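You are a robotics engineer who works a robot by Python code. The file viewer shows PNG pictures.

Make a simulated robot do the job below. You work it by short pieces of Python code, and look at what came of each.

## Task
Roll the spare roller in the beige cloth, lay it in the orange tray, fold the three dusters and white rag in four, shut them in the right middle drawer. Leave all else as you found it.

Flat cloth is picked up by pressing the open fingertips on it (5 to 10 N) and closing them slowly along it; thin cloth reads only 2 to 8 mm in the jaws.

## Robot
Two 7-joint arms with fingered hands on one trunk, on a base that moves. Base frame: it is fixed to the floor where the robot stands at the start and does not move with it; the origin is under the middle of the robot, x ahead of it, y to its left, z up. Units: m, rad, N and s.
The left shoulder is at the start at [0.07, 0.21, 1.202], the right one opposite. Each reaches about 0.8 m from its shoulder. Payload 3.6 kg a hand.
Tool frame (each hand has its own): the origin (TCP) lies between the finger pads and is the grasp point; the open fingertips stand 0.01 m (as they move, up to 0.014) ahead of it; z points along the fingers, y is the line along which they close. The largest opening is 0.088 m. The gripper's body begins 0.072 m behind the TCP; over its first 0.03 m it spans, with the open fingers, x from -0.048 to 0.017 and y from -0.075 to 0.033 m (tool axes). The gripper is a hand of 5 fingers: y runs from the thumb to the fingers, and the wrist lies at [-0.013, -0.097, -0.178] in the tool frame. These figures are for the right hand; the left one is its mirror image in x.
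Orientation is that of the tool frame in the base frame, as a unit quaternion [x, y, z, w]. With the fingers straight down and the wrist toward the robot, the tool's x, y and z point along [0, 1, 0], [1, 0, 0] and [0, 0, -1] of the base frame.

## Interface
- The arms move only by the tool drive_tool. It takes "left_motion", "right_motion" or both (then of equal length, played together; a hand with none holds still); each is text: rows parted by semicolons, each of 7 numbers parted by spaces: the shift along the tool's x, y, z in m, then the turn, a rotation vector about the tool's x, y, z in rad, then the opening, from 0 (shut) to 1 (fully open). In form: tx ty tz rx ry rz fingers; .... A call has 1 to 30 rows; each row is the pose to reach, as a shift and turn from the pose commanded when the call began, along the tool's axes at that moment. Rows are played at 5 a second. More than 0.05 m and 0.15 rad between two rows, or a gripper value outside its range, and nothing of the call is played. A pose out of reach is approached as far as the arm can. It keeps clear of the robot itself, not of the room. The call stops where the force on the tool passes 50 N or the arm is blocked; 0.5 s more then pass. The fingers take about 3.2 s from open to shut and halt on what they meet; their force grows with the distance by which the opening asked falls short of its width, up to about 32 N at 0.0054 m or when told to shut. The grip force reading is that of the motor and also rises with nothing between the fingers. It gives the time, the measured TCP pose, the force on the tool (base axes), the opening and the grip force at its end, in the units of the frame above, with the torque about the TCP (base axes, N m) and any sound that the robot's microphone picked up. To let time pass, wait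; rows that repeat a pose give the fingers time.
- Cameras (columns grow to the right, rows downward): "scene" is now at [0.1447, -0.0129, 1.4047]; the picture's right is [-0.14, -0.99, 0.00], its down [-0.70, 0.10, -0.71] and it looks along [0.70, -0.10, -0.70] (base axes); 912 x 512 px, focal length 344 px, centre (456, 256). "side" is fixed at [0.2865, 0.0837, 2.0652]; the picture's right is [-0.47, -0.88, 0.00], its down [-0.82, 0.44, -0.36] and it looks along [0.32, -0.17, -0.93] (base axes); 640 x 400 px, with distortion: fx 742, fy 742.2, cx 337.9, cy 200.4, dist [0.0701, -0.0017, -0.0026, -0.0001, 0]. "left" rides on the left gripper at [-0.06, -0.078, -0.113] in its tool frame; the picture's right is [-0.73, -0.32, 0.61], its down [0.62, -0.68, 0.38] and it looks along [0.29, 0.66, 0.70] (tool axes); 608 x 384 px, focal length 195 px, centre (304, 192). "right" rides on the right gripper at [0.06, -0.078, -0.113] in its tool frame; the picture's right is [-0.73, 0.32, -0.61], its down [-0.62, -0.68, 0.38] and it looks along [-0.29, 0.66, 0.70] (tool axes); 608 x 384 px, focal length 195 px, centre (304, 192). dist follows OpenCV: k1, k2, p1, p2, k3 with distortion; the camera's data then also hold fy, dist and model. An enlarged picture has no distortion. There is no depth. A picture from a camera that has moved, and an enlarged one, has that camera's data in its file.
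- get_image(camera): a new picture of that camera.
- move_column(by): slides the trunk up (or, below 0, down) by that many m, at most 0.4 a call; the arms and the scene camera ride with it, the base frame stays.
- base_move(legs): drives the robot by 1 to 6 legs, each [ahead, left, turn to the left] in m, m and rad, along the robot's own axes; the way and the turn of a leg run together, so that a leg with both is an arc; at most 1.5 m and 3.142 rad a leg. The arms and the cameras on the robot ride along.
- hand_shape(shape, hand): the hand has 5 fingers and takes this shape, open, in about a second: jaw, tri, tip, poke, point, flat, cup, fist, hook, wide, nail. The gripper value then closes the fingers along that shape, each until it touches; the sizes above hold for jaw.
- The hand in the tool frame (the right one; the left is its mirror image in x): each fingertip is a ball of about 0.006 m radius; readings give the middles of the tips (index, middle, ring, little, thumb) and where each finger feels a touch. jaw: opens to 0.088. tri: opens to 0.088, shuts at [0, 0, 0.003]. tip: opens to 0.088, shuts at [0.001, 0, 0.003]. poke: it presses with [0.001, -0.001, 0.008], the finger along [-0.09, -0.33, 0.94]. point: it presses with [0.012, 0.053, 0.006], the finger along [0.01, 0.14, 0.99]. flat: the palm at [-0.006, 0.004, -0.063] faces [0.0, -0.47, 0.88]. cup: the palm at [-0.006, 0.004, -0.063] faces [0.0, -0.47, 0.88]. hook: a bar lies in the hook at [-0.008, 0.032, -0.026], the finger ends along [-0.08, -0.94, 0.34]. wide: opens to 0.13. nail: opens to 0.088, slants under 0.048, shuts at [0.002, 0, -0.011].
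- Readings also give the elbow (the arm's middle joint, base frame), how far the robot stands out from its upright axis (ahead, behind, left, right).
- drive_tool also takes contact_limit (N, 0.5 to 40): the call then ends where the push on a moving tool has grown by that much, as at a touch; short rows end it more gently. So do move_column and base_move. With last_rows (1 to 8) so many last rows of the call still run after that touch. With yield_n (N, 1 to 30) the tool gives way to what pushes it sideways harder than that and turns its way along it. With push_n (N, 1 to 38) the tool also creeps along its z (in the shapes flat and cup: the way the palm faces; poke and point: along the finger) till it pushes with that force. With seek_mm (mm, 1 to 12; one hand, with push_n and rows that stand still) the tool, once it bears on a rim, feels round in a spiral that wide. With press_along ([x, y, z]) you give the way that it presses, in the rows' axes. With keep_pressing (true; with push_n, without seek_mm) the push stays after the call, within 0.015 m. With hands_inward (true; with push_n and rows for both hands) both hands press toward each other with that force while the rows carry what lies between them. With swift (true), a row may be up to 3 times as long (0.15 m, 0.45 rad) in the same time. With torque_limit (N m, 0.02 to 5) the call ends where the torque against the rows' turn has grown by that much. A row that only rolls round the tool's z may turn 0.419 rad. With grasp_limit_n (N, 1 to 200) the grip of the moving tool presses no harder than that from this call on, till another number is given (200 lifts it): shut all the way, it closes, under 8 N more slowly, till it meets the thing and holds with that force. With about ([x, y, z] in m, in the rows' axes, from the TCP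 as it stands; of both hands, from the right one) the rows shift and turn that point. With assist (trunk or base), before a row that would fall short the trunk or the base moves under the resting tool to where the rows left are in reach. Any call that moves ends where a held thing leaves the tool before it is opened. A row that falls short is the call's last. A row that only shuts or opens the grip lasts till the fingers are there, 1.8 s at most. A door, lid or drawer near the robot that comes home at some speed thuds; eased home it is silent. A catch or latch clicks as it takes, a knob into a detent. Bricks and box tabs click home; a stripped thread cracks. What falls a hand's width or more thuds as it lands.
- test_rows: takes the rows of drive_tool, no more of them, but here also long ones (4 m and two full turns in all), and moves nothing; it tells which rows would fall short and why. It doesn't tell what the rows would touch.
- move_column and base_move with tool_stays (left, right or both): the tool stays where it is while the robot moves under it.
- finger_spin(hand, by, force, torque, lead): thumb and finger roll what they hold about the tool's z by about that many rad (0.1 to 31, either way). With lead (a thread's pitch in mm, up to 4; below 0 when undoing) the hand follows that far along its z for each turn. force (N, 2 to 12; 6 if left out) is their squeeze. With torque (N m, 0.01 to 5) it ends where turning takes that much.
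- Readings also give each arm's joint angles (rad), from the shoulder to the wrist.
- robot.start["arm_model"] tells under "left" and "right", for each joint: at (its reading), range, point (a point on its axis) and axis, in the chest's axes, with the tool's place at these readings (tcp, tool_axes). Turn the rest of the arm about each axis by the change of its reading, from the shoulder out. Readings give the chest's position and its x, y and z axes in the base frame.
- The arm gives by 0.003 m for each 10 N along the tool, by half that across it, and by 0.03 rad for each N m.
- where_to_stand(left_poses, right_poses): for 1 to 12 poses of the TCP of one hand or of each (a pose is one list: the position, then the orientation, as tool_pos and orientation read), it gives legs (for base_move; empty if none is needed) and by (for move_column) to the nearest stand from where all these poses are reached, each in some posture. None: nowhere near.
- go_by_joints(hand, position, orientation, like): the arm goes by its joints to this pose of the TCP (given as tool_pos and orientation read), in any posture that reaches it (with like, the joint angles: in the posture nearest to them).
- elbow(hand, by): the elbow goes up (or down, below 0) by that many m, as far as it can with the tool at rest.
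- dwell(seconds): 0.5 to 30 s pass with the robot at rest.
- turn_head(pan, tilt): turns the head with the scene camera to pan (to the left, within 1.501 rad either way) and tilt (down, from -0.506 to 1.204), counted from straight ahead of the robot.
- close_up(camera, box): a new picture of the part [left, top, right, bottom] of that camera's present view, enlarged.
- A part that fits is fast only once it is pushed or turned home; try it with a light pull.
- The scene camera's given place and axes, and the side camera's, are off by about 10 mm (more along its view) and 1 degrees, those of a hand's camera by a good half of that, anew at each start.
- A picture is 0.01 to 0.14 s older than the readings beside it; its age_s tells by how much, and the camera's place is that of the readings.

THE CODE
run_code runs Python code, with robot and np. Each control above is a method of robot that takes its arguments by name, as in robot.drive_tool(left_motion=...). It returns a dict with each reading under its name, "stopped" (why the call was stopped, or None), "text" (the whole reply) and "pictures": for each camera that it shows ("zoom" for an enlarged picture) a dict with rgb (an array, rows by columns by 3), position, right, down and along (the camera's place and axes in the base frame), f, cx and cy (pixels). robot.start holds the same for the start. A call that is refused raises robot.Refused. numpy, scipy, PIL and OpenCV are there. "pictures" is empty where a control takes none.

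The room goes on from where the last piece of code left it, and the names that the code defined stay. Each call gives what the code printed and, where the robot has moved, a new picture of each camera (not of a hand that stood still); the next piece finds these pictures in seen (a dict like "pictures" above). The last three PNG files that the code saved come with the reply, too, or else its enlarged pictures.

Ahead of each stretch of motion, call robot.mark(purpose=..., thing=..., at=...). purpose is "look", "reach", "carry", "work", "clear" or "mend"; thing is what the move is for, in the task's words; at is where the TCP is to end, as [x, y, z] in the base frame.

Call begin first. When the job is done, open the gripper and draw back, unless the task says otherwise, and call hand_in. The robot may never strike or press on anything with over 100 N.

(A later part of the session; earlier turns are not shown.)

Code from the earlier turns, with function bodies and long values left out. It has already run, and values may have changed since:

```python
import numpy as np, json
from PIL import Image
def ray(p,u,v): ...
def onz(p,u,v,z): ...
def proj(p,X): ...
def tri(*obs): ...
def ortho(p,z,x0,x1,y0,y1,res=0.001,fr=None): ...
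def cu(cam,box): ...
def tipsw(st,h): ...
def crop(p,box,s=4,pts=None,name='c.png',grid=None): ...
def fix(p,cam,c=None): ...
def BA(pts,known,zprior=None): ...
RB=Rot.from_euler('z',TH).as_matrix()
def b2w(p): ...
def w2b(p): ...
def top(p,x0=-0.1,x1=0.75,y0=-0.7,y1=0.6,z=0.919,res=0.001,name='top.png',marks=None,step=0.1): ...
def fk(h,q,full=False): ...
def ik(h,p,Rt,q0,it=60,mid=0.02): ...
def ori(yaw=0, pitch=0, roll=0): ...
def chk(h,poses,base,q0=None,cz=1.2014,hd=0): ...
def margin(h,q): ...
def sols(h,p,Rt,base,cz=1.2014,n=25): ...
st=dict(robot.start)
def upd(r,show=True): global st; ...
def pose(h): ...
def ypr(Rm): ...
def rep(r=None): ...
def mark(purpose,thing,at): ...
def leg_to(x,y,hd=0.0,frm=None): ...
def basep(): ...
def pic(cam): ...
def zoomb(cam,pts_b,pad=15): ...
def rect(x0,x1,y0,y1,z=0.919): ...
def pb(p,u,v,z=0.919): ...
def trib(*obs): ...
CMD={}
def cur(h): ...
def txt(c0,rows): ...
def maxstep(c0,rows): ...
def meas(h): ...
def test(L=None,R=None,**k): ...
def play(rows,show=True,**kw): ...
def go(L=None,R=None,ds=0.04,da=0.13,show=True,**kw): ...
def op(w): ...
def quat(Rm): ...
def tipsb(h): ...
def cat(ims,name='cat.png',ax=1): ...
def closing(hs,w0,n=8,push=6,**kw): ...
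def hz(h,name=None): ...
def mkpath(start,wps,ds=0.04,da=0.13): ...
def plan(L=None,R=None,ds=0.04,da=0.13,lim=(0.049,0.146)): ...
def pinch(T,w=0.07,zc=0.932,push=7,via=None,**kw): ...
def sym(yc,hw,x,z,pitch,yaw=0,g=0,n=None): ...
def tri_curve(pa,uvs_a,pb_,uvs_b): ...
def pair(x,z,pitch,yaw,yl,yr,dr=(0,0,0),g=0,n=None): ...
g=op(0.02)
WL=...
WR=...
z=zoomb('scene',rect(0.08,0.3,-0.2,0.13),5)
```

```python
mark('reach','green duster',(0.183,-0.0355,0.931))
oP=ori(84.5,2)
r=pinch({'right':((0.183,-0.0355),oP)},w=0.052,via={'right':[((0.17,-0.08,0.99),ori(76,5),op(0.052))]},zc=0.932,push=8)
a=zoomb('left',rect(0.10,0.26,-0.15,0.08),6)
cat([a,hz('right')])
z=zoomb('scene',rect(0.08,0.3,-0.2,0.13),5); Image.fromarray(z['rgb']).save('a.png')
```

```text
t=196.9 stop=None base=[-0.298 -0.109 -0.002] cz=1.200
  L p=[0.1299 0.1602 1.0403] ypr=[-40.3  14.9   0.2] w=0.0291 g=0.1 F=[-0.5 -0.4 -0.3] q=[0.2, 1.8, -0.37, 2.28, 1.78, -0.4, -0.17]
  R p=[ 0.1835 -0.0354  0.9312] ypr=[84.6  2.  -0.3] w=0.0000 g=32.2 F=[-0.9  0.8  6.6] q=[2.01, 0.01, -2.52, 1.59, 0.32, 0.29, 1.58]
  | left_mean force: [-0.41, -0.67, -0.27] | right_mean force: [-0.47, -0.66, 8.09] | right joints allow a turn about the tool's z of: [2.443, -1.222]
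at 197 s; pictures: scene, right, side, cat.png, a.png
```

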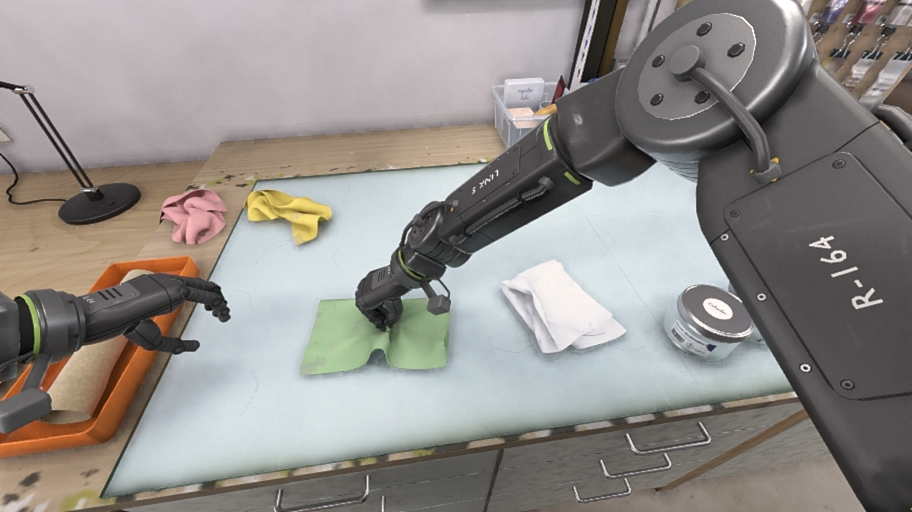

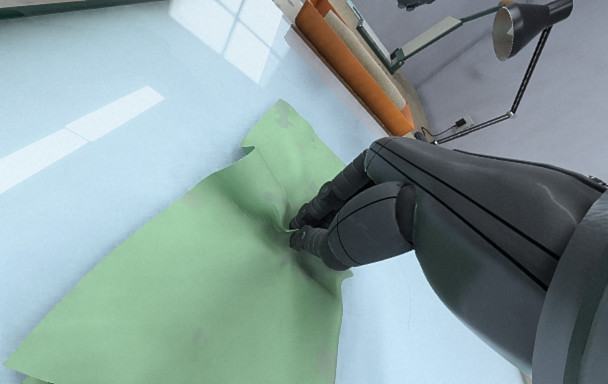

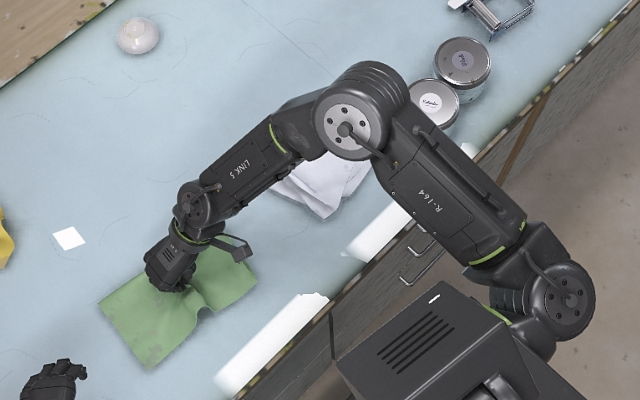

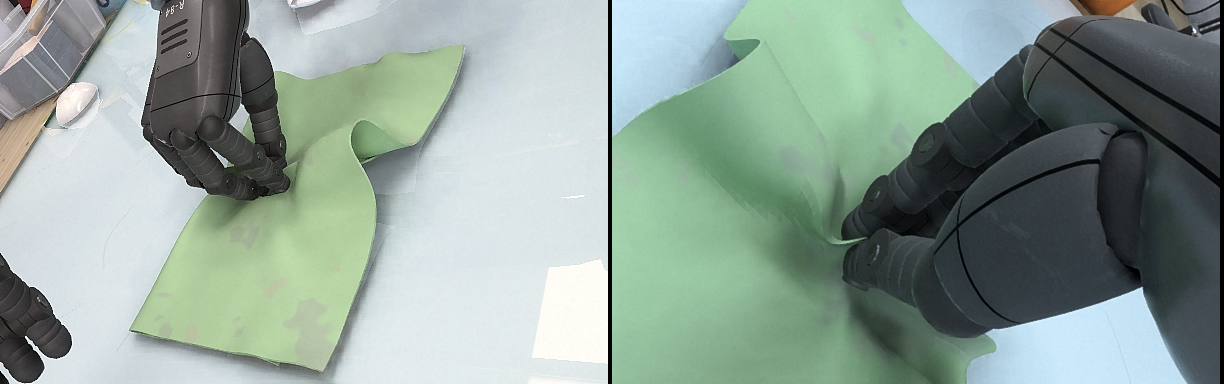

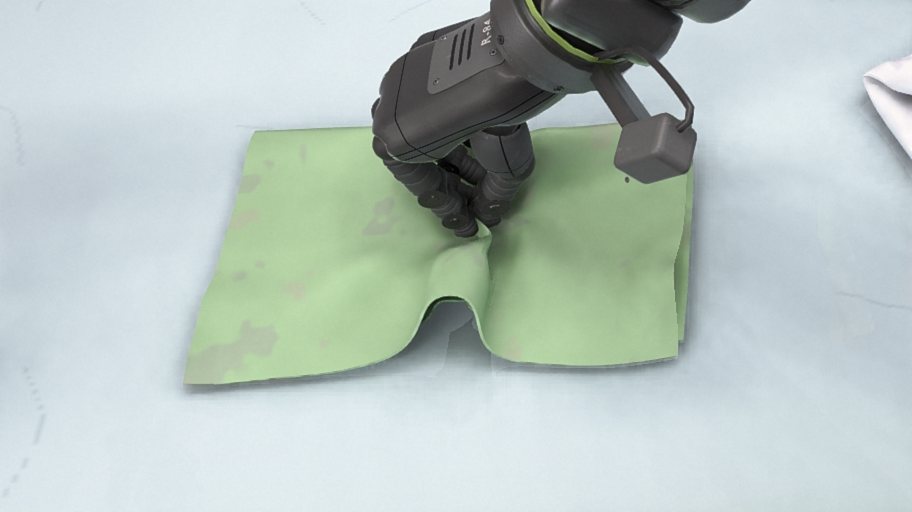

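```python
mark('work','green duster',(0.25,-0.12,1.075))
r=go(R=[((0.183,-0.0355,0.965),oP,0,3),((0.195,-0.05,1.05),ori(80,3),0,5),((0.23,-0.10,1.075),ori(62,5),0,4)])
z=zoomb('scene',rect(0.14,0.32,-0.18,-0.02)+rect(0.14,0.32,-0.16,-0.04,1.1),5); Image.fromarray(z['rgb']).save('a.png')
cat([fix(cu('left',[300,0,560,200]),'left'),fix(cu('right',[130,140,400,340]),'right')])
```

```text
t=199.9 stop=None base=[-0.297 -0.109 -0.002] cz=1.200
  L p=[0.1306 0.16   1.04  ] ypr=[-40.3  14.9   0.1] w=0.0291 g=0.1 F=[-0.2 -0.4 -0.4] q=[0.2, 1.8, -0.38, 2.28, 1.78, -0.39, -0.17]
  R p=[ 0.2303 -0.1006  1.0724] ypr=[61.9  4.9  0.2] w=0.0000 g=32.4 F=[-1.   0.9 -0.2] q=[2.33, 0.26, -2.49, 1.72, -0.22, 0.29, 2.42]
  | right joints allow a turn about the tool's z of: [0.175, -1.222]
at 200 s; pictures: scene, right, side, a.png, cat.png
```

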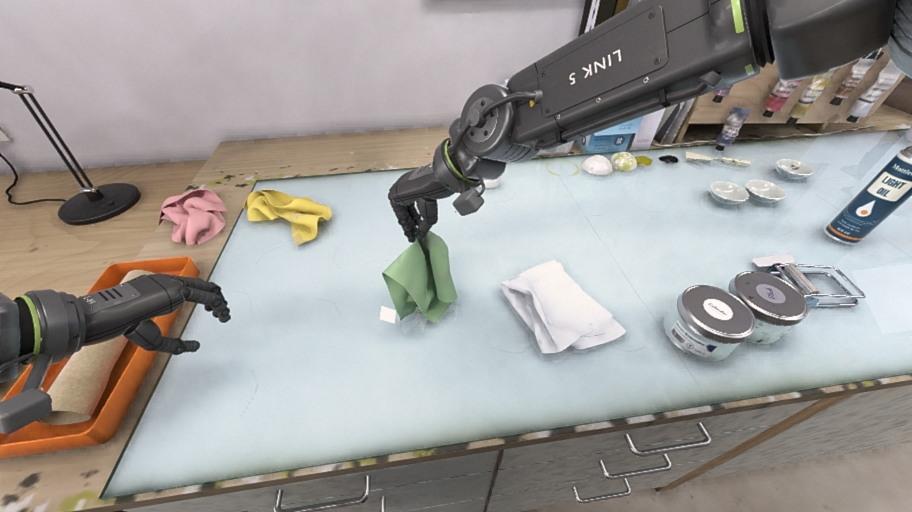

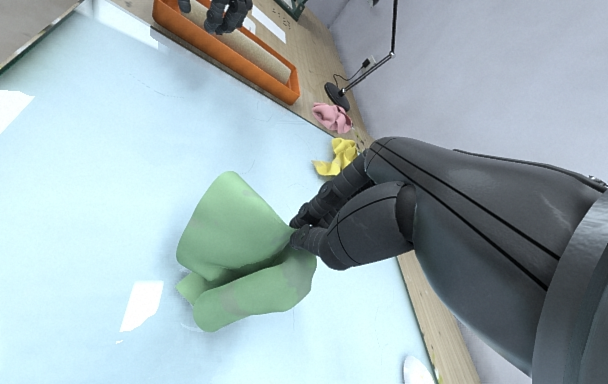

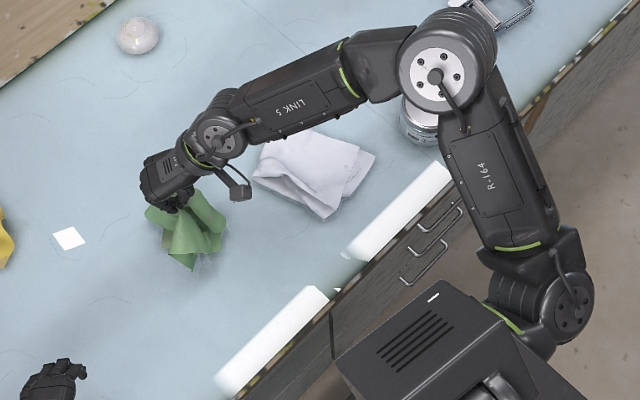

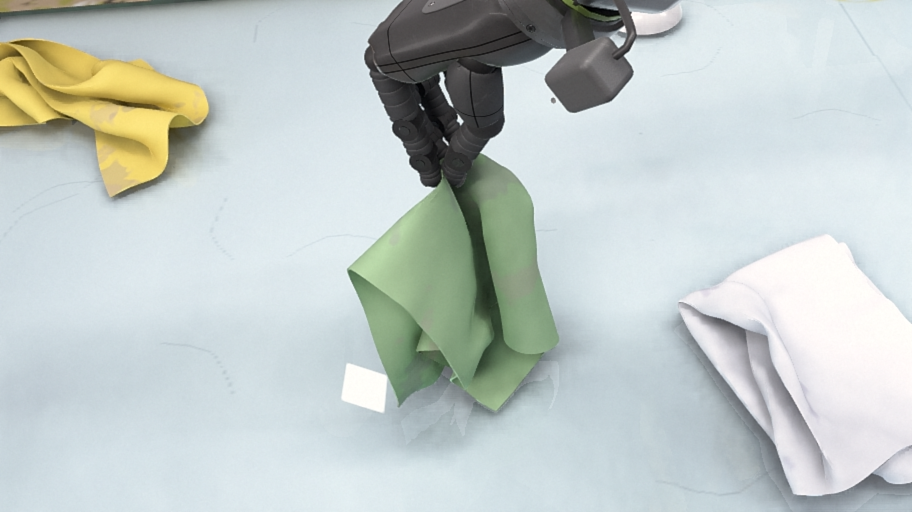

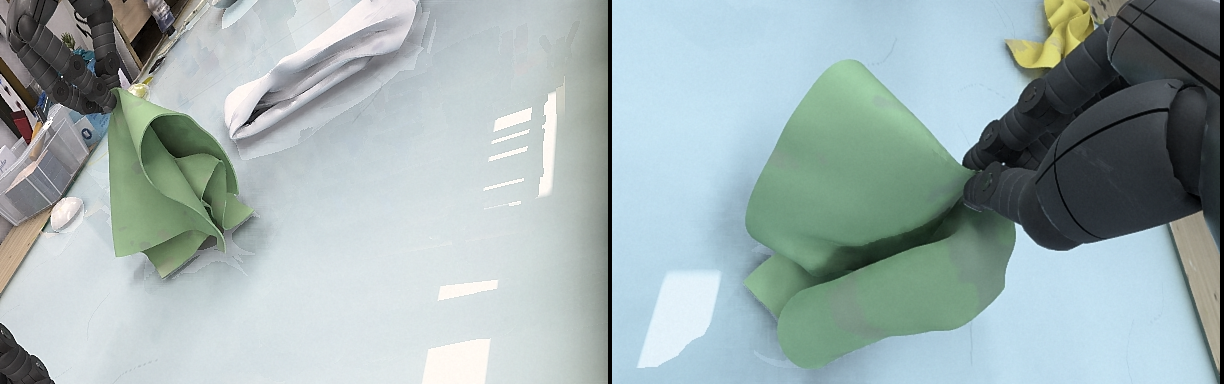

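```python
z=fix(cu('scene',[370,235,470,330]),'scene'); Image.fromarray(z['rgb']).save('a.png')
zl=fix(cu('left',[360,50,460,150]),'left'); zr_=fix(cu('right',[150,160,330,340]),'right'); cat([zl,zr_],'b.png')
zd=fix(cu('side',[130,180,240,280]),'side'); Image.fromarray(zd['rgb']).save('c.png')
```

```text
at 200 s; pictures: a.png, b.png, c.png
```

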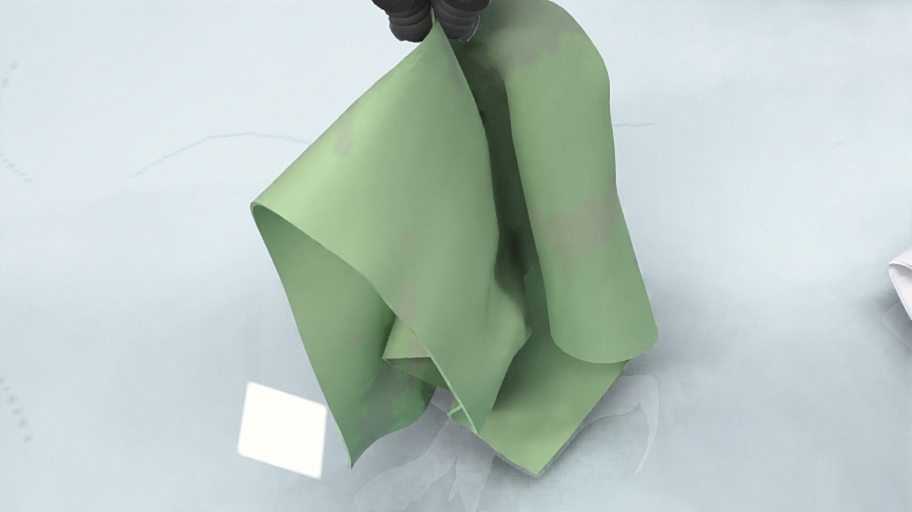

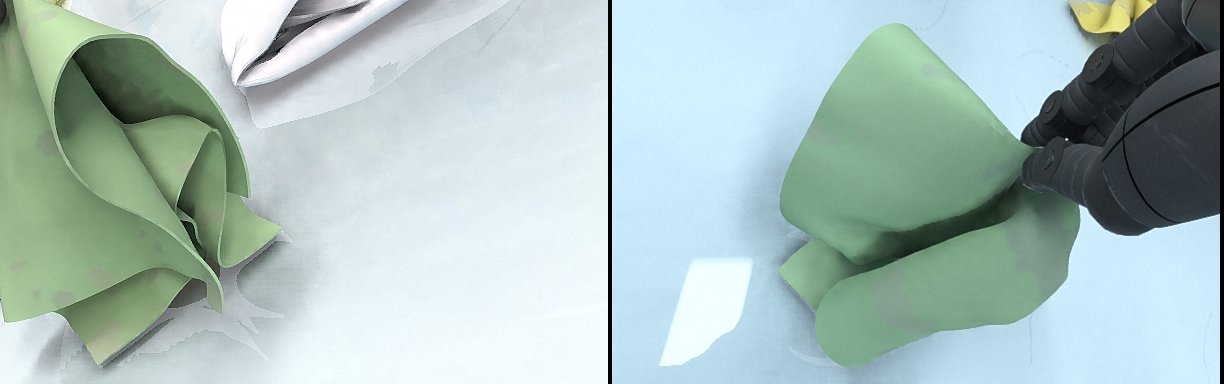

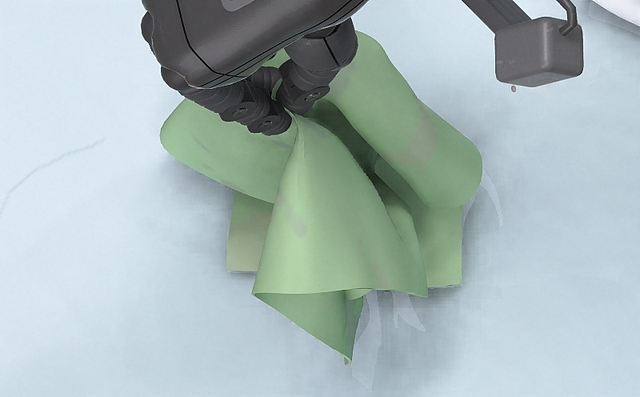

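```python
A,e=trib((z,352,467),(zl,222,312),(zd,349,364)); print('A',A,e)
B,e=trib((z,477,432),(zl,248,196),(zd,427,297)); print('B',B,e)
print('C',trib((z,538,474),(zl,281,229),(zd,461,286)),'D',trib((zl,101,364),(zd,227,270)))
print('A edge up');print(tri_curve(z,[(340,435),(325,395),(305,340),(280,275)],zl,[(222,312),(220,280),(205,258),(170,228),(130,210),(90,188),(65,150),(54,100)]))
print('A edge side');print(tri_curve(z,[(365,452),(385,438),(405,430),(425,415)],zl,[(222,312),(213,298),(203,282),(185,272),(160,268),(130,278),(100,293),(60,312),(5,321)]))
```

```text
A [ 0.1879 -0.0629  0.9278] [0.0004, 0.0009, 0.0006]
B [ 0.178  -0.1015  0.9518] [0.0005, 0.001, 0.0005]
C (array([ 0.1824, -0.1178,  0.9203]), [0.0005, 0.0008, 0.0006]) D (array([ 0.2552, -0.0555,  0.92  ]), [0.0006, 0.0006])
A edge up
[[ 0.1814 -0.0623  0.9529  0.    ]
 [ 0.1833 -0.0602  0.9697  0.0001]
 [ 0.1901 -0.057   0.9871  0.    ]
 [ 0.1985 -0.0528  1.0058  0.0001]]
A edge side
[[ 0.1921 -0.067   0.9283  0.    ]
 [ 0.1965 -0.0732  0.9279  0.    ]
 [ 0.201  -0.0792  0.9245  0.0001]
 [ 0.2053 -0.0856  0.925   0.0001]]
at 200 s; pictures: none, as the robot has not moved
```

```python
pR,RR,_=meas('right')
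u=np.array([0.6,-0.8,0]); A2=A+[0,0,0.05]
oA=ori(20,0,-48); pA=A2+0.012*u+[0,0,0.014]; pre=pA-0.05*u+[0,0,0.02]
WL=[((0.15,0.07,1.04),ori(-10,8,-22),op(0.03)),(pre,oA,op(0.03))]
WR=[(pR+[0,0,0.035],RR,0),(pR+[0,0,0.05],RR,0)]
test(WL+[(pA,oA,op(0.03))],WR+[WR[-1]])
```

```text
14 rows: every row is in reach
left fingertips at the last pose, as now bent (base frame): [[0.703, 0.144, 0.994], [0.698, 0.151, 0.983], [0.69, 0.16, 0.975], [0.682, 0.174, 0.972], [0.667, 0.12, 0.99]]
right fingertips at the last pose, as now bent (base frame): [[0.719, 0.121, 1.119], [0.733, 0.117, 1.119], [0.746, 0.113, 1.121], [0.759, 0.113, 1.132], [0.722, 0.112, 1.119]]
at 200 s; pictures: scene, side
```

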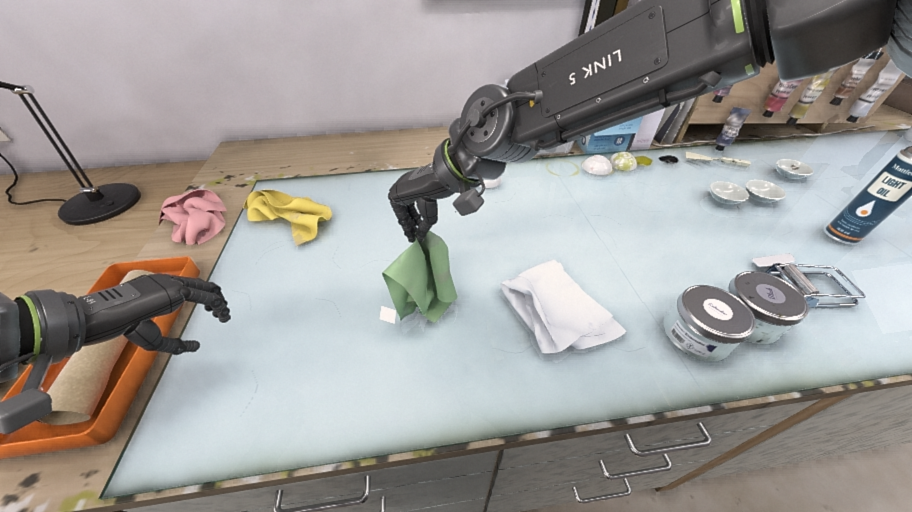

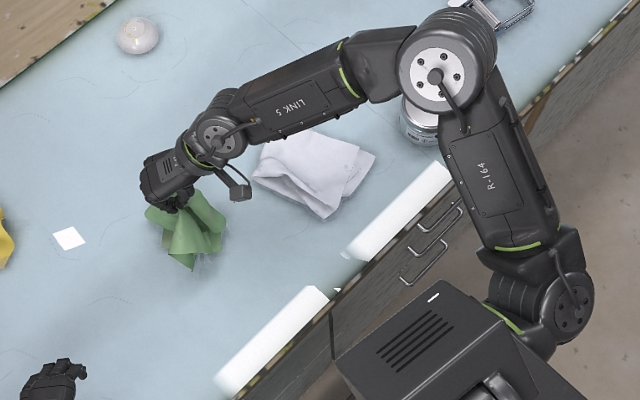

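```python
mark('mend','green duster',pA)
r=go(WL,WR)
zl=hz('left'); zd=fix(cu('side',[120,180,240,290]),'side'); zr_=fix(cu('right',[150,140,330,340]),'right')
cat([zl,zd],'b.png'); Image.fromarray(zr_['rgb']).save('c.png')
print(proj(zl,b2w(A2)),proj(zd,b2w(A2)))
```

```text
t=202.9 stop=None base=[-0.296 -0.11  -0.002] cz=1.201
  L p=[ 0.1655 -0.0338  1.0125] ypr=[ 20.3  -0.2 -48.2] w=0.0291 g=0.0 F=[-2.7  1.1 -0.2] q=[-1.16, 2.3, 0.79, 2.42, 0.17, -0.92, 2.9]
  R p=[ 0.2303 -0.1013  1.1218] ypr=[62.   4.9  0.2] w=0.0000 g=32.6 F=[-0.4  0.2 -0.1] q=[2.42, 0.26, -2.47, 1.69, -0.18, 0.4, 2.45]
  | left joints allow a turn about the tool's z of: [0.873, -0.524] | right joints allow a turn about the tool's z of: [0.175, -1.047]
[394.2316 251.9802] [340.712  298.6034]
at 203 s; pictures: scene, right, left, side, b.png, c.png
```

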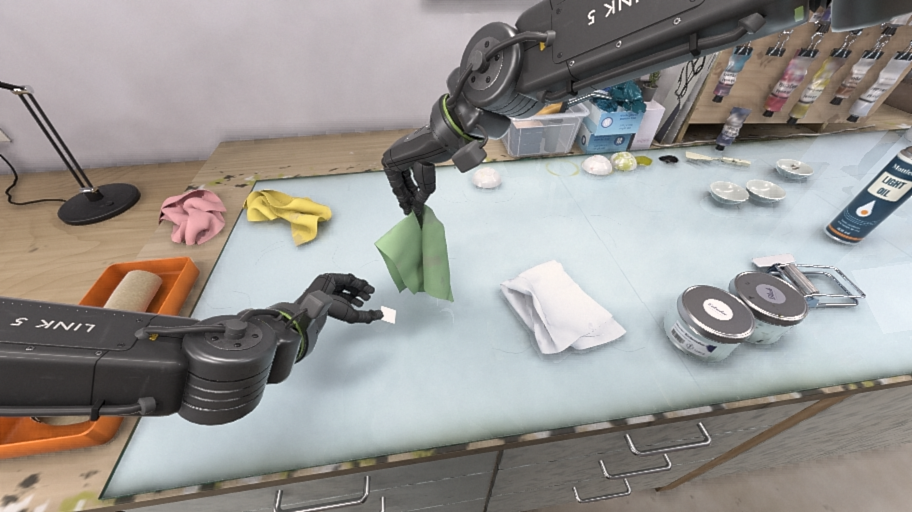

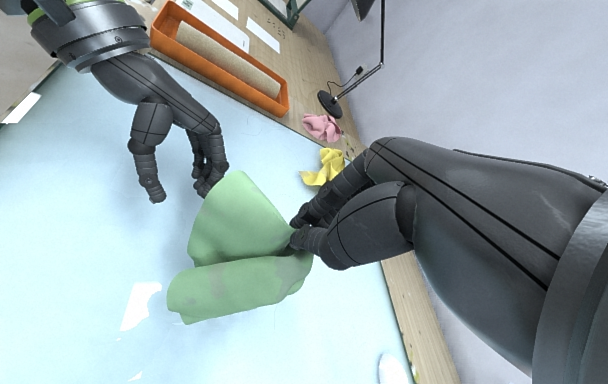

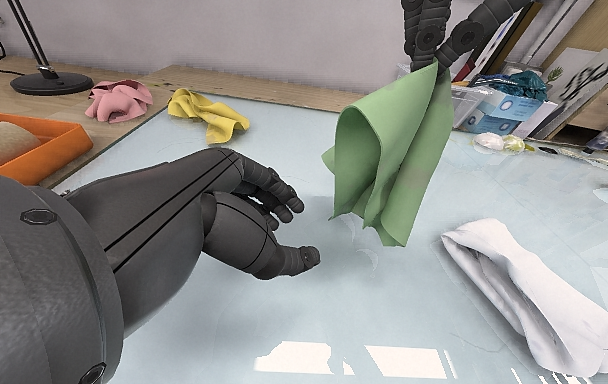

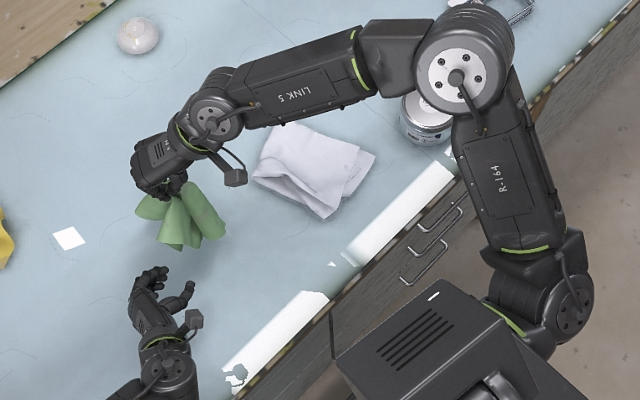

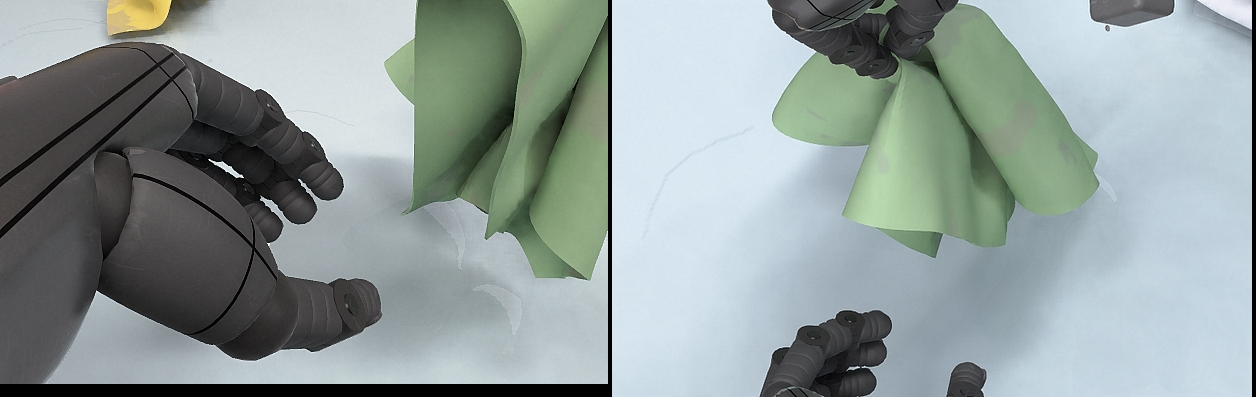

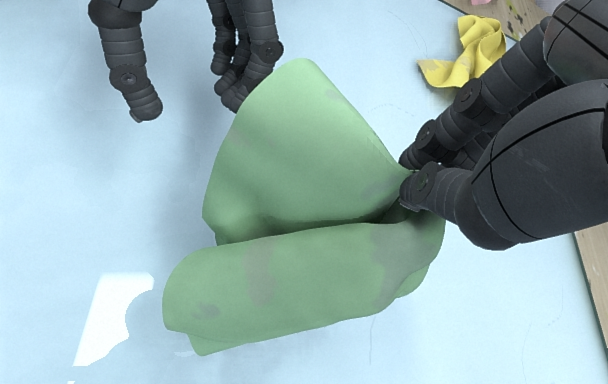

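```python
A,e=trib((zl,403,213),(zd,322,257)); print('A',A,e)
print('up',tri_curve(zl,[(412,200),(414,150),(415,80),(416,10)],zd,[(322,257),(300,247),(280,239),(260,229),(230,214)]))
print('side',tri_curve(zl,[(420,207),(440,202),(460,195)],zd,[(322,257),(326,245),(330,232)]))
def tochest(p,Rm):
    cp=w2b(st['chest position']); Rc=RB.T@np.array(st['chest axes']).T
    return Rc.T@(np.array(p)-cp),Rc.T@Rm
def fromchest(p): 
    cp=w2b(st['chest position']); Rc=RB.T@np.array(st['chest axes']).T; return cp+Rc@p
QN=np.array([1.6,0.6,-1.8,1.8,0.8,-1.0,1.3])
def ikb(h,p,Rm,q0=QN): 
    pc,Rc=tochest(p,Rm); return ik(h,pc,Rc,q0,it=100)
def jpath(h,qb,n=9):
    qa=np.array(st[h+'_joint angles'])
    for s in np.linspace(0,1,n):
        T,Rt,P,A_=fk(h,qa+(qb-qa)*s,True)
        print(round(s,2),'tcp',fromchest(T).round(2),'cam',fromchest(T+Rt@[0.06 if h=='right' else -0.06,-0.078,-0.113]).round(2),'wrist',fromchest(P[5]).round(2),'elb',fromchest(P[3]).round(2))
q,ep,er=ikb('left',(0.175,-0.04,1.015),ori(15,0,-45)); print(q,ep,er); jpath('left',q)
```

```text
A [ 0.2078 -0.0687  0.9782] [0.0009, 0.0009]
up [[ 0.2037 -0.068   0.9925  0.    ]
 [ 0.2042 -0.0622  1.0196  0.    ]
 [ 0.2064 -0.0556  1.0485  0.    ]
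 [ 0.2092 -0.0505  1.0713  0.    ]]
side [[ 0.2083 -0.0742  0.9834  0.    ]
 [ 0.208  -0.0798  0.9896  0.0016]
 [ 0.2001 -0.0802  1.0056  0.0039]]
[ 1.0101  0.9695 -1.2215  2.3445  0.5033 -1.0532  2.0039] 2.237769078435318e-15 1.5543735200153076e-14
0.0 tcp [ 0.16 -0.03  1.01] cam [ 0.07 -0.02  1.13] wrist [0.02 0.07 1.12] elb [-0.02  0.32  1.27]
0.12 tcp [0.19 0.07 1.03] cam [0.1  0.05 1.14] wrist [0.03 0.13 1.14] elb [-0.08  0.35  1.29]
0.25 tcp [0.2  0.16 1.04] cam [0.11 0.12 1.15] wrist [0.03 0.18 1.15] elb [-0.13  0.38  1.29]
0.38 tcp [0.19 0.21 1.04] cam [0.1  0.16 1.15] wrist [0.02 0.21 1.15] elb [-0.18  0.4   1.26]
0.5 tcp [0.18 0.22 1.02] cam [0.1  0.17 1.14] wrist [0.01 0.22 1.14] elb [-0.2   0.41  1.21]
0.62 tcp [0.18 0.19 1.  ] cam [0.1  0.16 1.13] wrist [0.02 0.21 1.12] elb [-0.19  0.4   1.16]
0.75 tcp [0.19 0.13 1.  ] cam [0.11 0.11 1.12] wrist [0.03 0.17 1.11] elb [-0.16  0.39  1.12]
0.88 tcp [0.19 0.04 1.  ] cam [0.11 0.05 1.13] wrist [0.04 0.12 1.12] elb [-0.11  0.37  1.1 ]
1.0 tcp [ 0.17 -0.04  1.01] cam [ 0.09 -0.02  1.14] wrist [0.05 0.06 1.13] elb [-0.06  0.34  1.1 ]
at 203 s; pictures: none, as the robot has not moved
```

```python
oA=ori(5,0,-50); pA=np.array([0.2075,-0.0745,0.994])
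WL=[((0.203,-0.04,1.003),oA,op(0.024),3),(pA,oA,op(0.022),4),(pA,oA,0,1),(pA,oA,0,1)]
test(WL)
r=go(WL)
zl=hz('left'); zd=fix(cu('side',[120,180,240,290]),'side'); cat([zl,zd],'b.png'); print(st['left_fingertips'])
```

```text
9 rows: left hand would fall short: row 6, 7, 8, 9 (row 6: joint 1, 7 at its end (1 is at the shoulder); short by 0.009 m and 0.0 rad; another posture of the arm reaches the last pose; with assist the robot looks for a place from which the rows are in reach)
left fingertips at the last pose, as now bent (base frame): [[0.716, 0.141, 0.996], [0.713, 0.149, 0.984], [0.708, 0.16, 0.976], [0.704, 0.176, 0.973], [0.675, 0.128, 0.992]]
t=205.2 stop=None base=[-0.296 -0.11  -0.002] cz=1.200
  L p=[ 0.2067 -0.0602  0.9972] ypr=[  4.8   0.2 -49.8] w=0.0230 g=0.1 F=[-2.8  1.7  0.1] q=[-1.15, 2.41, 0.71, 2.14, -0.06, -0.49, 3.03]
  R p=[ 0.2302 -0.1013  1.1218] ypr=[62.   4.9  0.2] w=0.0000 g=32.1 F=[-0.6  0.2 -0.3] q=[2.42, 0.26, -2.47, 1.69, -0.18, 0.41, 2.45]
  | left hand out of reach, approached as far as the arm can: row 6 (row 6: joint 1, 7 at its end (1 is at the shoulder); short by 0.009 m and 0.0 rad) | left joints allow a turn about the tool's z of: [0.0, -1.222]
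[[-0.0045, 0.0169, 0.0039], [0.0092, 0.0169, 0.0031], [0.0232, 0.0181, -0.0001], [0.0367, 0.0203, -0.0098], [-0.0005, -0.0181, 0.0027]]
at 205 s; pictures: scene, left, side, b.png
```

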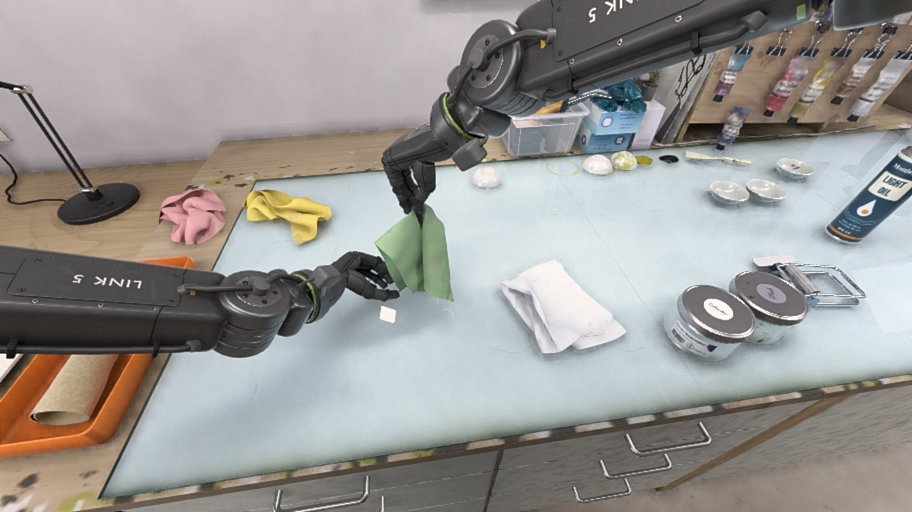

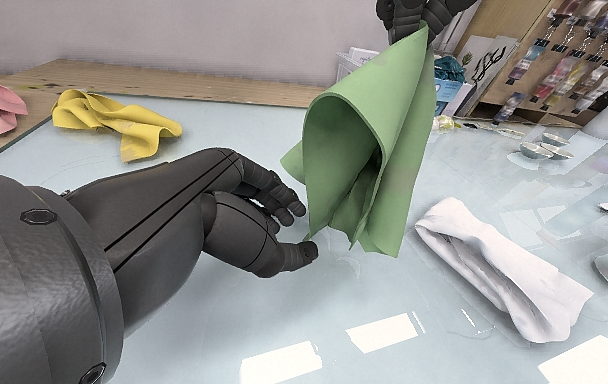

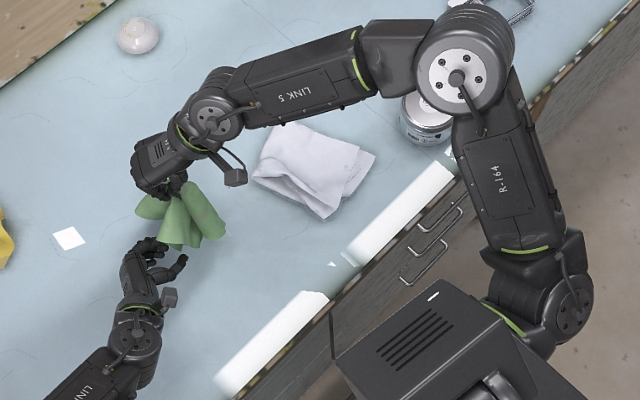

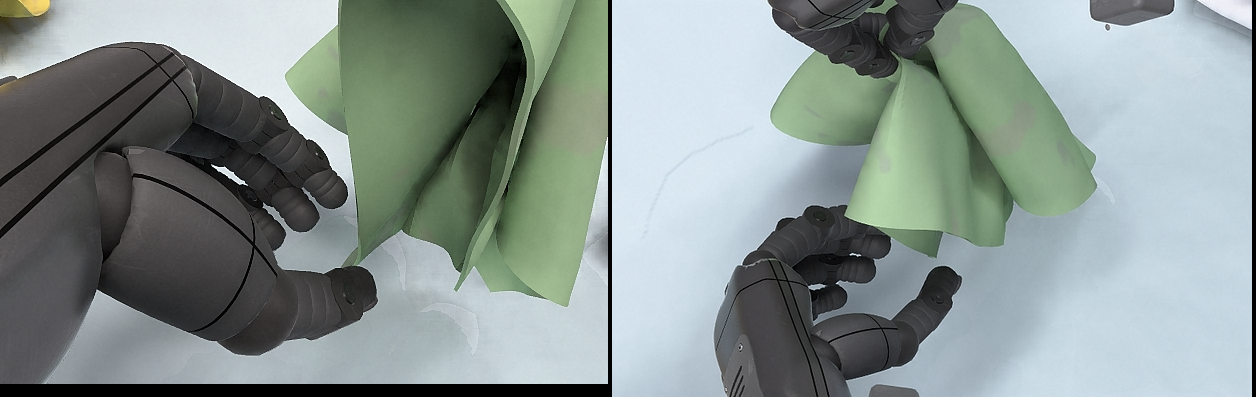

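```python
def test(L=None,R=None,quiet=False,**k):
    rows=plan(L,R,**k); n=len(next(iter(rows.values()))); idx=np.unique(np.linspace(0,n-1,min(n,30)).round().astype(int))
    r=robot.test_rows(**{h+'_motion':txt(meas(h),[rw[i] for i in idx]) for h,rw in rows.items()})
    t=r['text'].split('\n')[0]; ok='every row is in reach' in t
    if not(quiet and ok): print(n,'rows:',' | '.join(l for l in r['text'].split('\n') if 'fingertips' not in l))
    return ok
def go(L=None,R=None,ds=0.04,da=0.13,show=True,check=True,**kw):
    if check and not test(L,R,quiet=True,ds=ds,da=da): raise RuntimeError('not in reach; nothing moved')
    return play(plan(L,R,ds,da),show,**kw)
pR,RR,_=meas('right'); pL,RL,_=meas('left'); CMD['left']=(pL,RL,op(0.022))
r=go(R=[(pR+[-0.001,0.0155,0.002],RR,0,4)],show=False)
zl=hz('left'); zd=fix(cu('side',[120,180,240,290]),'side'); cat([zl,zd],'b.png')
```

```text
at 207 s; pictures: scene, right, side, b.png
```

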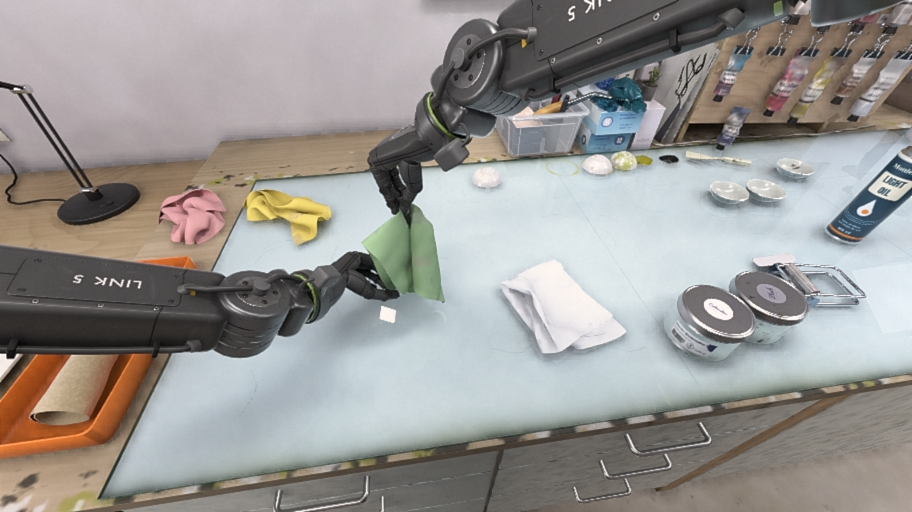

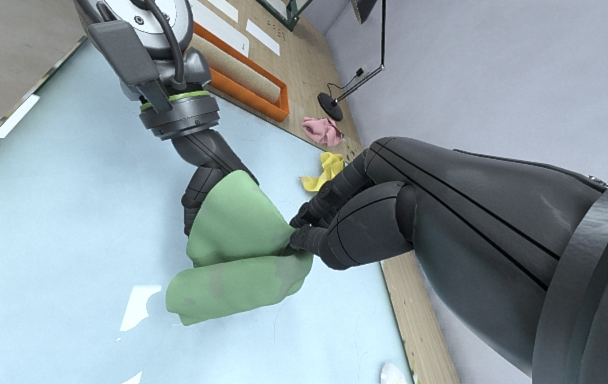

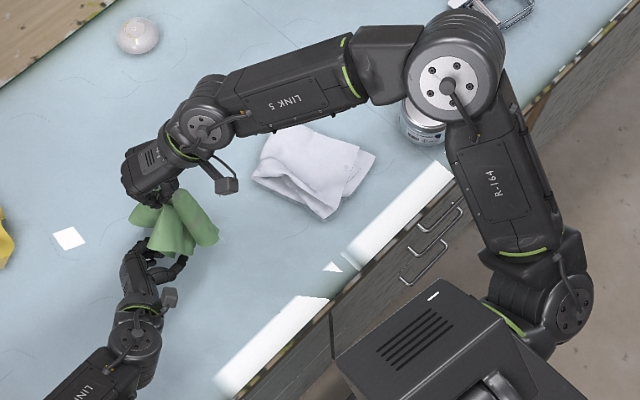

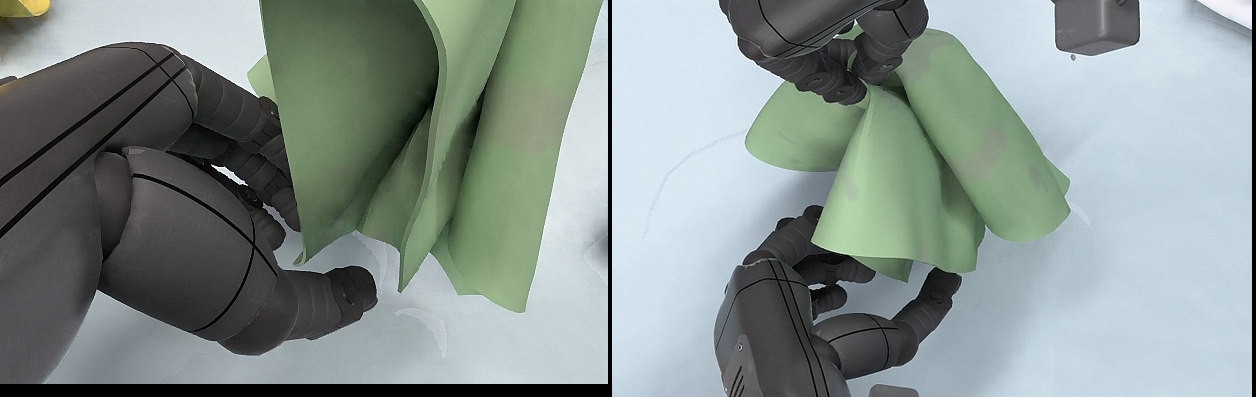

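```python
pR,RR,_=meas('right'); pL,RL,_=meas('left')
r=play({'right':[(pR+[0,0,-0.004],RR,0)]+[(pR+[0,0,-0.007],RR,0)]*4,'left':[(pL,RL,op(0.022))]*3+[(pL,RL,0)]*2})
zl=hz('left'); zd=fix(cu('side',[120,180,240,290]),'side'); cat([zl,zd],'b.png'); print(st['left_fingertips'])
```

```text
t=210.5 stop=None base=[-0.296 -0.11  -0.002] cz=1.200
  L p=[ 0.2068 -0.0601  0.9972] ypr=[  4.8   0.2 -49.8] w=0.0000 g=32.1 F=[-2.5  1.5  0.1] q=[-1.15, 2.41, 0.71, 2.14, -0.06, -0.49, 3.03]
  R p=[ 0.2298 -0.0857  1.1171] ypr=[62.   4.9  0.2] w=0.0000 g=31.7 F=[-0.6 -0.  -0.2] q=[2.41, 0.22, -2.46, 1.67, -0.17, 0.39, 2.47]
  | left_mean force: [-2.91, 0.86, -0.01] | right_mean force: [-0.61, -0.07, 0.22] | left joints allow a turn about the tool's z of: [0.0, -1.222] | right joints allow a turn about the tool's z of: [0.175, -1.222]
[[-0.0044, 0.0043, 0.0042], [0.0086, -0.0031, 0.0039], [0.0229, -0.0006, 0.001], [0.0347, 0.0002, -0.0112], [-0.0002, -0.0052, 0.0035]]
at 211 s; pictures: scene, right, left, side, b.png
```

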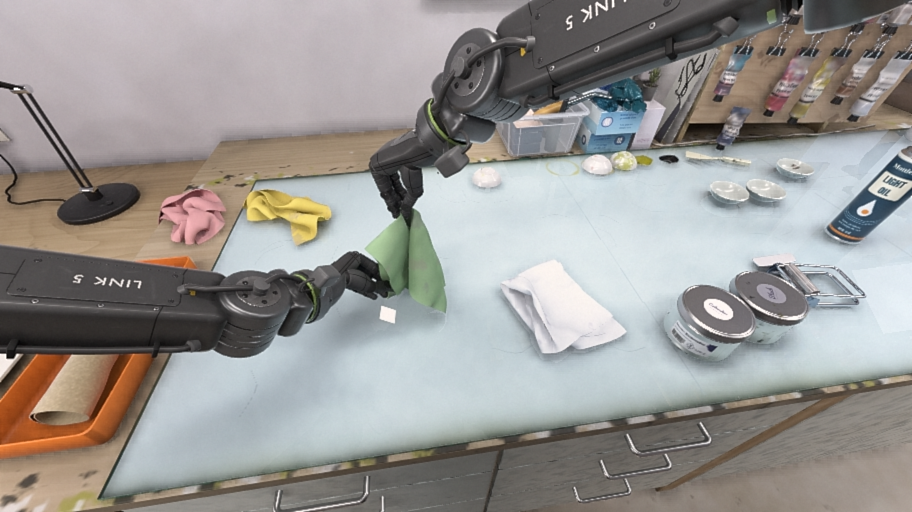

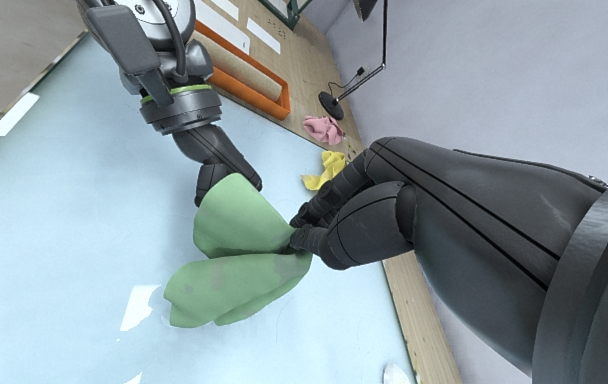

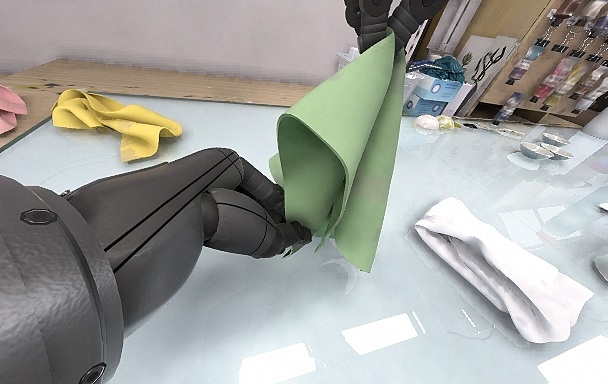

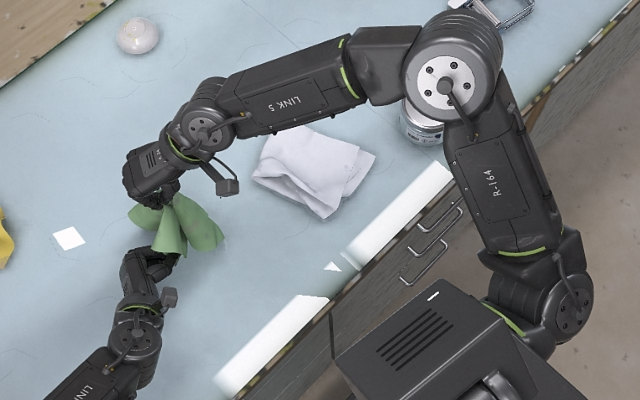

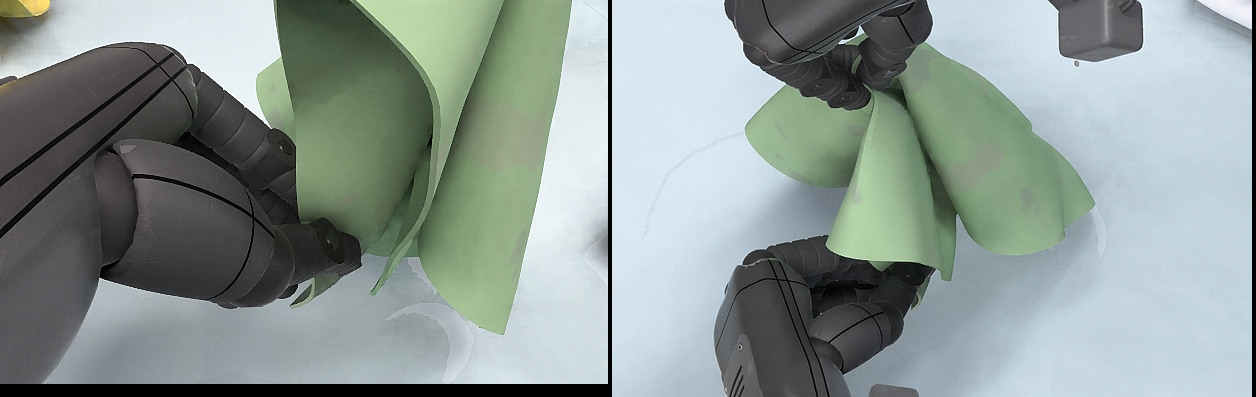

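```python
mark('mend','green duster',(0.22,-0.17,1.08))
pR,RR,_=meas('right')
r=go(R=[(pR+[0.01,-0.02,-0.035],RR,0,3),(pR+[0.012,-0.03,-0.04],RR,op(0.025),1),(pR+[0.005,-0.06,-0.02],RR,op(0.028),2)],show=False)
qR,ep,er=ikb('right',(0.20,-0.20,1.07),ori(5,5,30)); print(qR,ep,er); jpath('right',qR,6)
qL,ep,er=ikb('left',(0.28,0.0,1.25),ori(-20,5,-15)); print(qL,ep,er); jpath('left',qL)
```

```text
[ 1.4798  1.0056 -1.4328  2.176   1.0456 -0.9107  1.3988] 3.337831562899974e-15 2.35959962241493e-14
0.0 tcp [ 0.23 -0.15  1.1 ] cam [ 0.14 -0.19  1.2 ] wrist [ 0.19 -0.25  1.27] elb [-0.01 -0.42  1.4 ]
0.2 tcp [ 0.22 -0.08  1.11] cam [ 0.13 -0.16  1.19] wrist [ 0.17 -0.24  1.23] elb [ 0.01 -0.45  1.35]
0.4 tcp [ 0.23 -0.07  1.13] cam [ 0.12 -0.15  1.2 ] wrist [ 0.15 -0.24  1.22] elb [ 0.01 -0.48  1.3 ]
0.6 tcp [ 0.24 -0.1   1.13] cam [ 0.13 -0.15  1.2 ] wrist [ 0.14 -0.25  1.21] elb [ 0.01 -0.51  1.26]
0.8 tcp [ 0.23 -0.15  1.1 ] cam [ 0.12 -0.18  1.2 ] wrist [ 0.12 -0.28  1.21] elb [-0.01 -0.54  1.22]
1.0 tcp [ 0.2  -0.2   1.07] cam [ 0.11 -0.21  1.19] wrist [ 0.1  -0.31  1.21] elb [-0.04 -0.56  1.19]
[ 2.0312  0.724  -1.5709  1.523   1.7529 -1.1287  0.5949] 1.6279656619447706e-15 6.7320369124645744e-15
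0.0 tcp [ 0.2  -0.06  1.  ] cam [ 0.12 -0.02  1.12] wrist [0.1  0.08 1.1 ] elb [0.   0.29 1.28]
0.12 tcp [0.29 0.13 1.07] cam [0.18 0.11 1.17] wrist [0.12 0.18 1.17] elb [-0.08  0.34  1.32]
0.25 tcp [0.29 0.29 1.13] cam [0.18 0.23 1.22] wrist [0.1  0.28 1.21] elb [-0.16  0.38  1.31]
0.38 tcp [0.26 0.39 1.12] cam [0.17 0.31 1.22] wrist [0.08 0.34 1.22] elb [-0.2   0.4   1.26]
0.5 tcp [0.26 0.38 1.09] cam [0.18 0.32 1.2 ] wrist [0.09 0.36 1.2 ] elb [-0.2   0.41  1.2 ]
0.62 tcp [0.29 0.31 1.07] cam [0.21 0.28 1.2 ] wrist [0.13 0.33 1.2 ] elb [-0.15  0.4   1.16]
0.75 tcp [0.32 0.19 1.11] cam [0.24 0.19 1.24] wrist [0.18 0.27 1.24] elb [-0.08  0.37  1.17]
0.88 tcp [0.31 0.08 1.18] cam [0.23 0.08 1.3 ] wrist [0.21 0.18 1.32] elb [-0.02  0.33  1.22]
1.0 tcp [ 0.28 -0.    1.25] cam [0.19 0.   1.37] wrist [0.2  0.09 1.41] elb [-0.01  0.28  1.31]
at 213 s; pictures: scene, right, side
```

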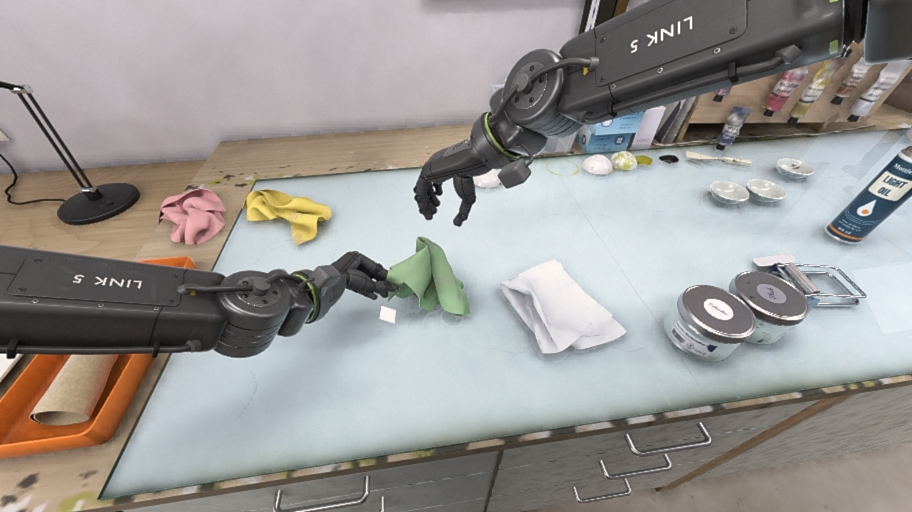

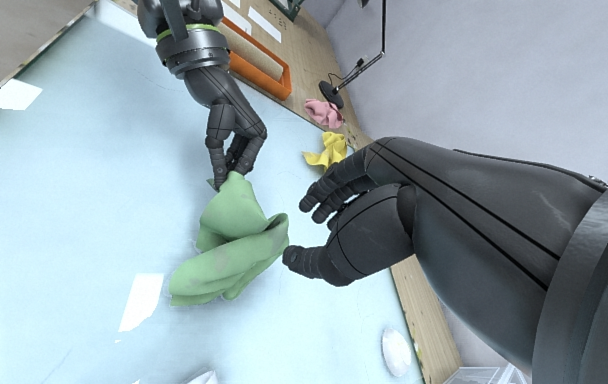

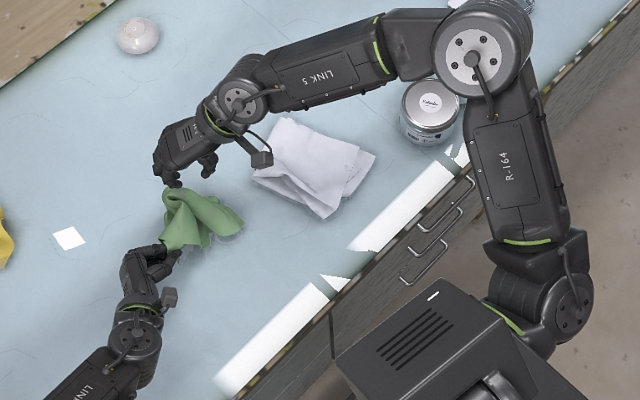

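```python
def gj(h,p,Rm,q=None):
    if q is None: q=ikb(h,p,Rm)[0]
    r=robot.go_by_joints(hand=h,position=b2w(p).tolist(),orientation=quat(Rm),like=[float(x) for x in q])
    CMD[h]=(np.array(p,float),Rm,CMD[h][2]); return upd(r)
mark('mend','green duster',(0.20,-0.20,1.07))
r=gj('right',(0.20,-0.20,1.07),ori(5,5,30),qR)
mark('mend','green duster',(0.28,0.02,1.25))
try:
    r=gj('left',(0.28,0.02,1.25),ori(-20,5,-15),qL)
except robot.Refused as e: print('refused',e)
```

```text
t=215.7 stop=None base=[-0.297 -0.111 -0.002] cz=1.201
  L p=[ 0.2067 -0.0609  0.9972] ypr=[  4.8   0.2 -49.8] w=0.0000 g=32.1 F=[-2.4  1.7  0. ] q=[-1.16, 2.41, 0.72, 2.14, -0.07, -0.49, 3.03]
  R p=[ 0.2004 -0.2001  1.0701] ypr=[ 5.1  5.1 30.1] w=0.0280 g=0.0 F=[-0.8  0.9  0.7] q=[1.42, 1.0, -1.36, 2.18, 1.04, -0.94, 1.38]
refused it found no way there; nothing moved
at 216 s; pictures: scene, right, side
```

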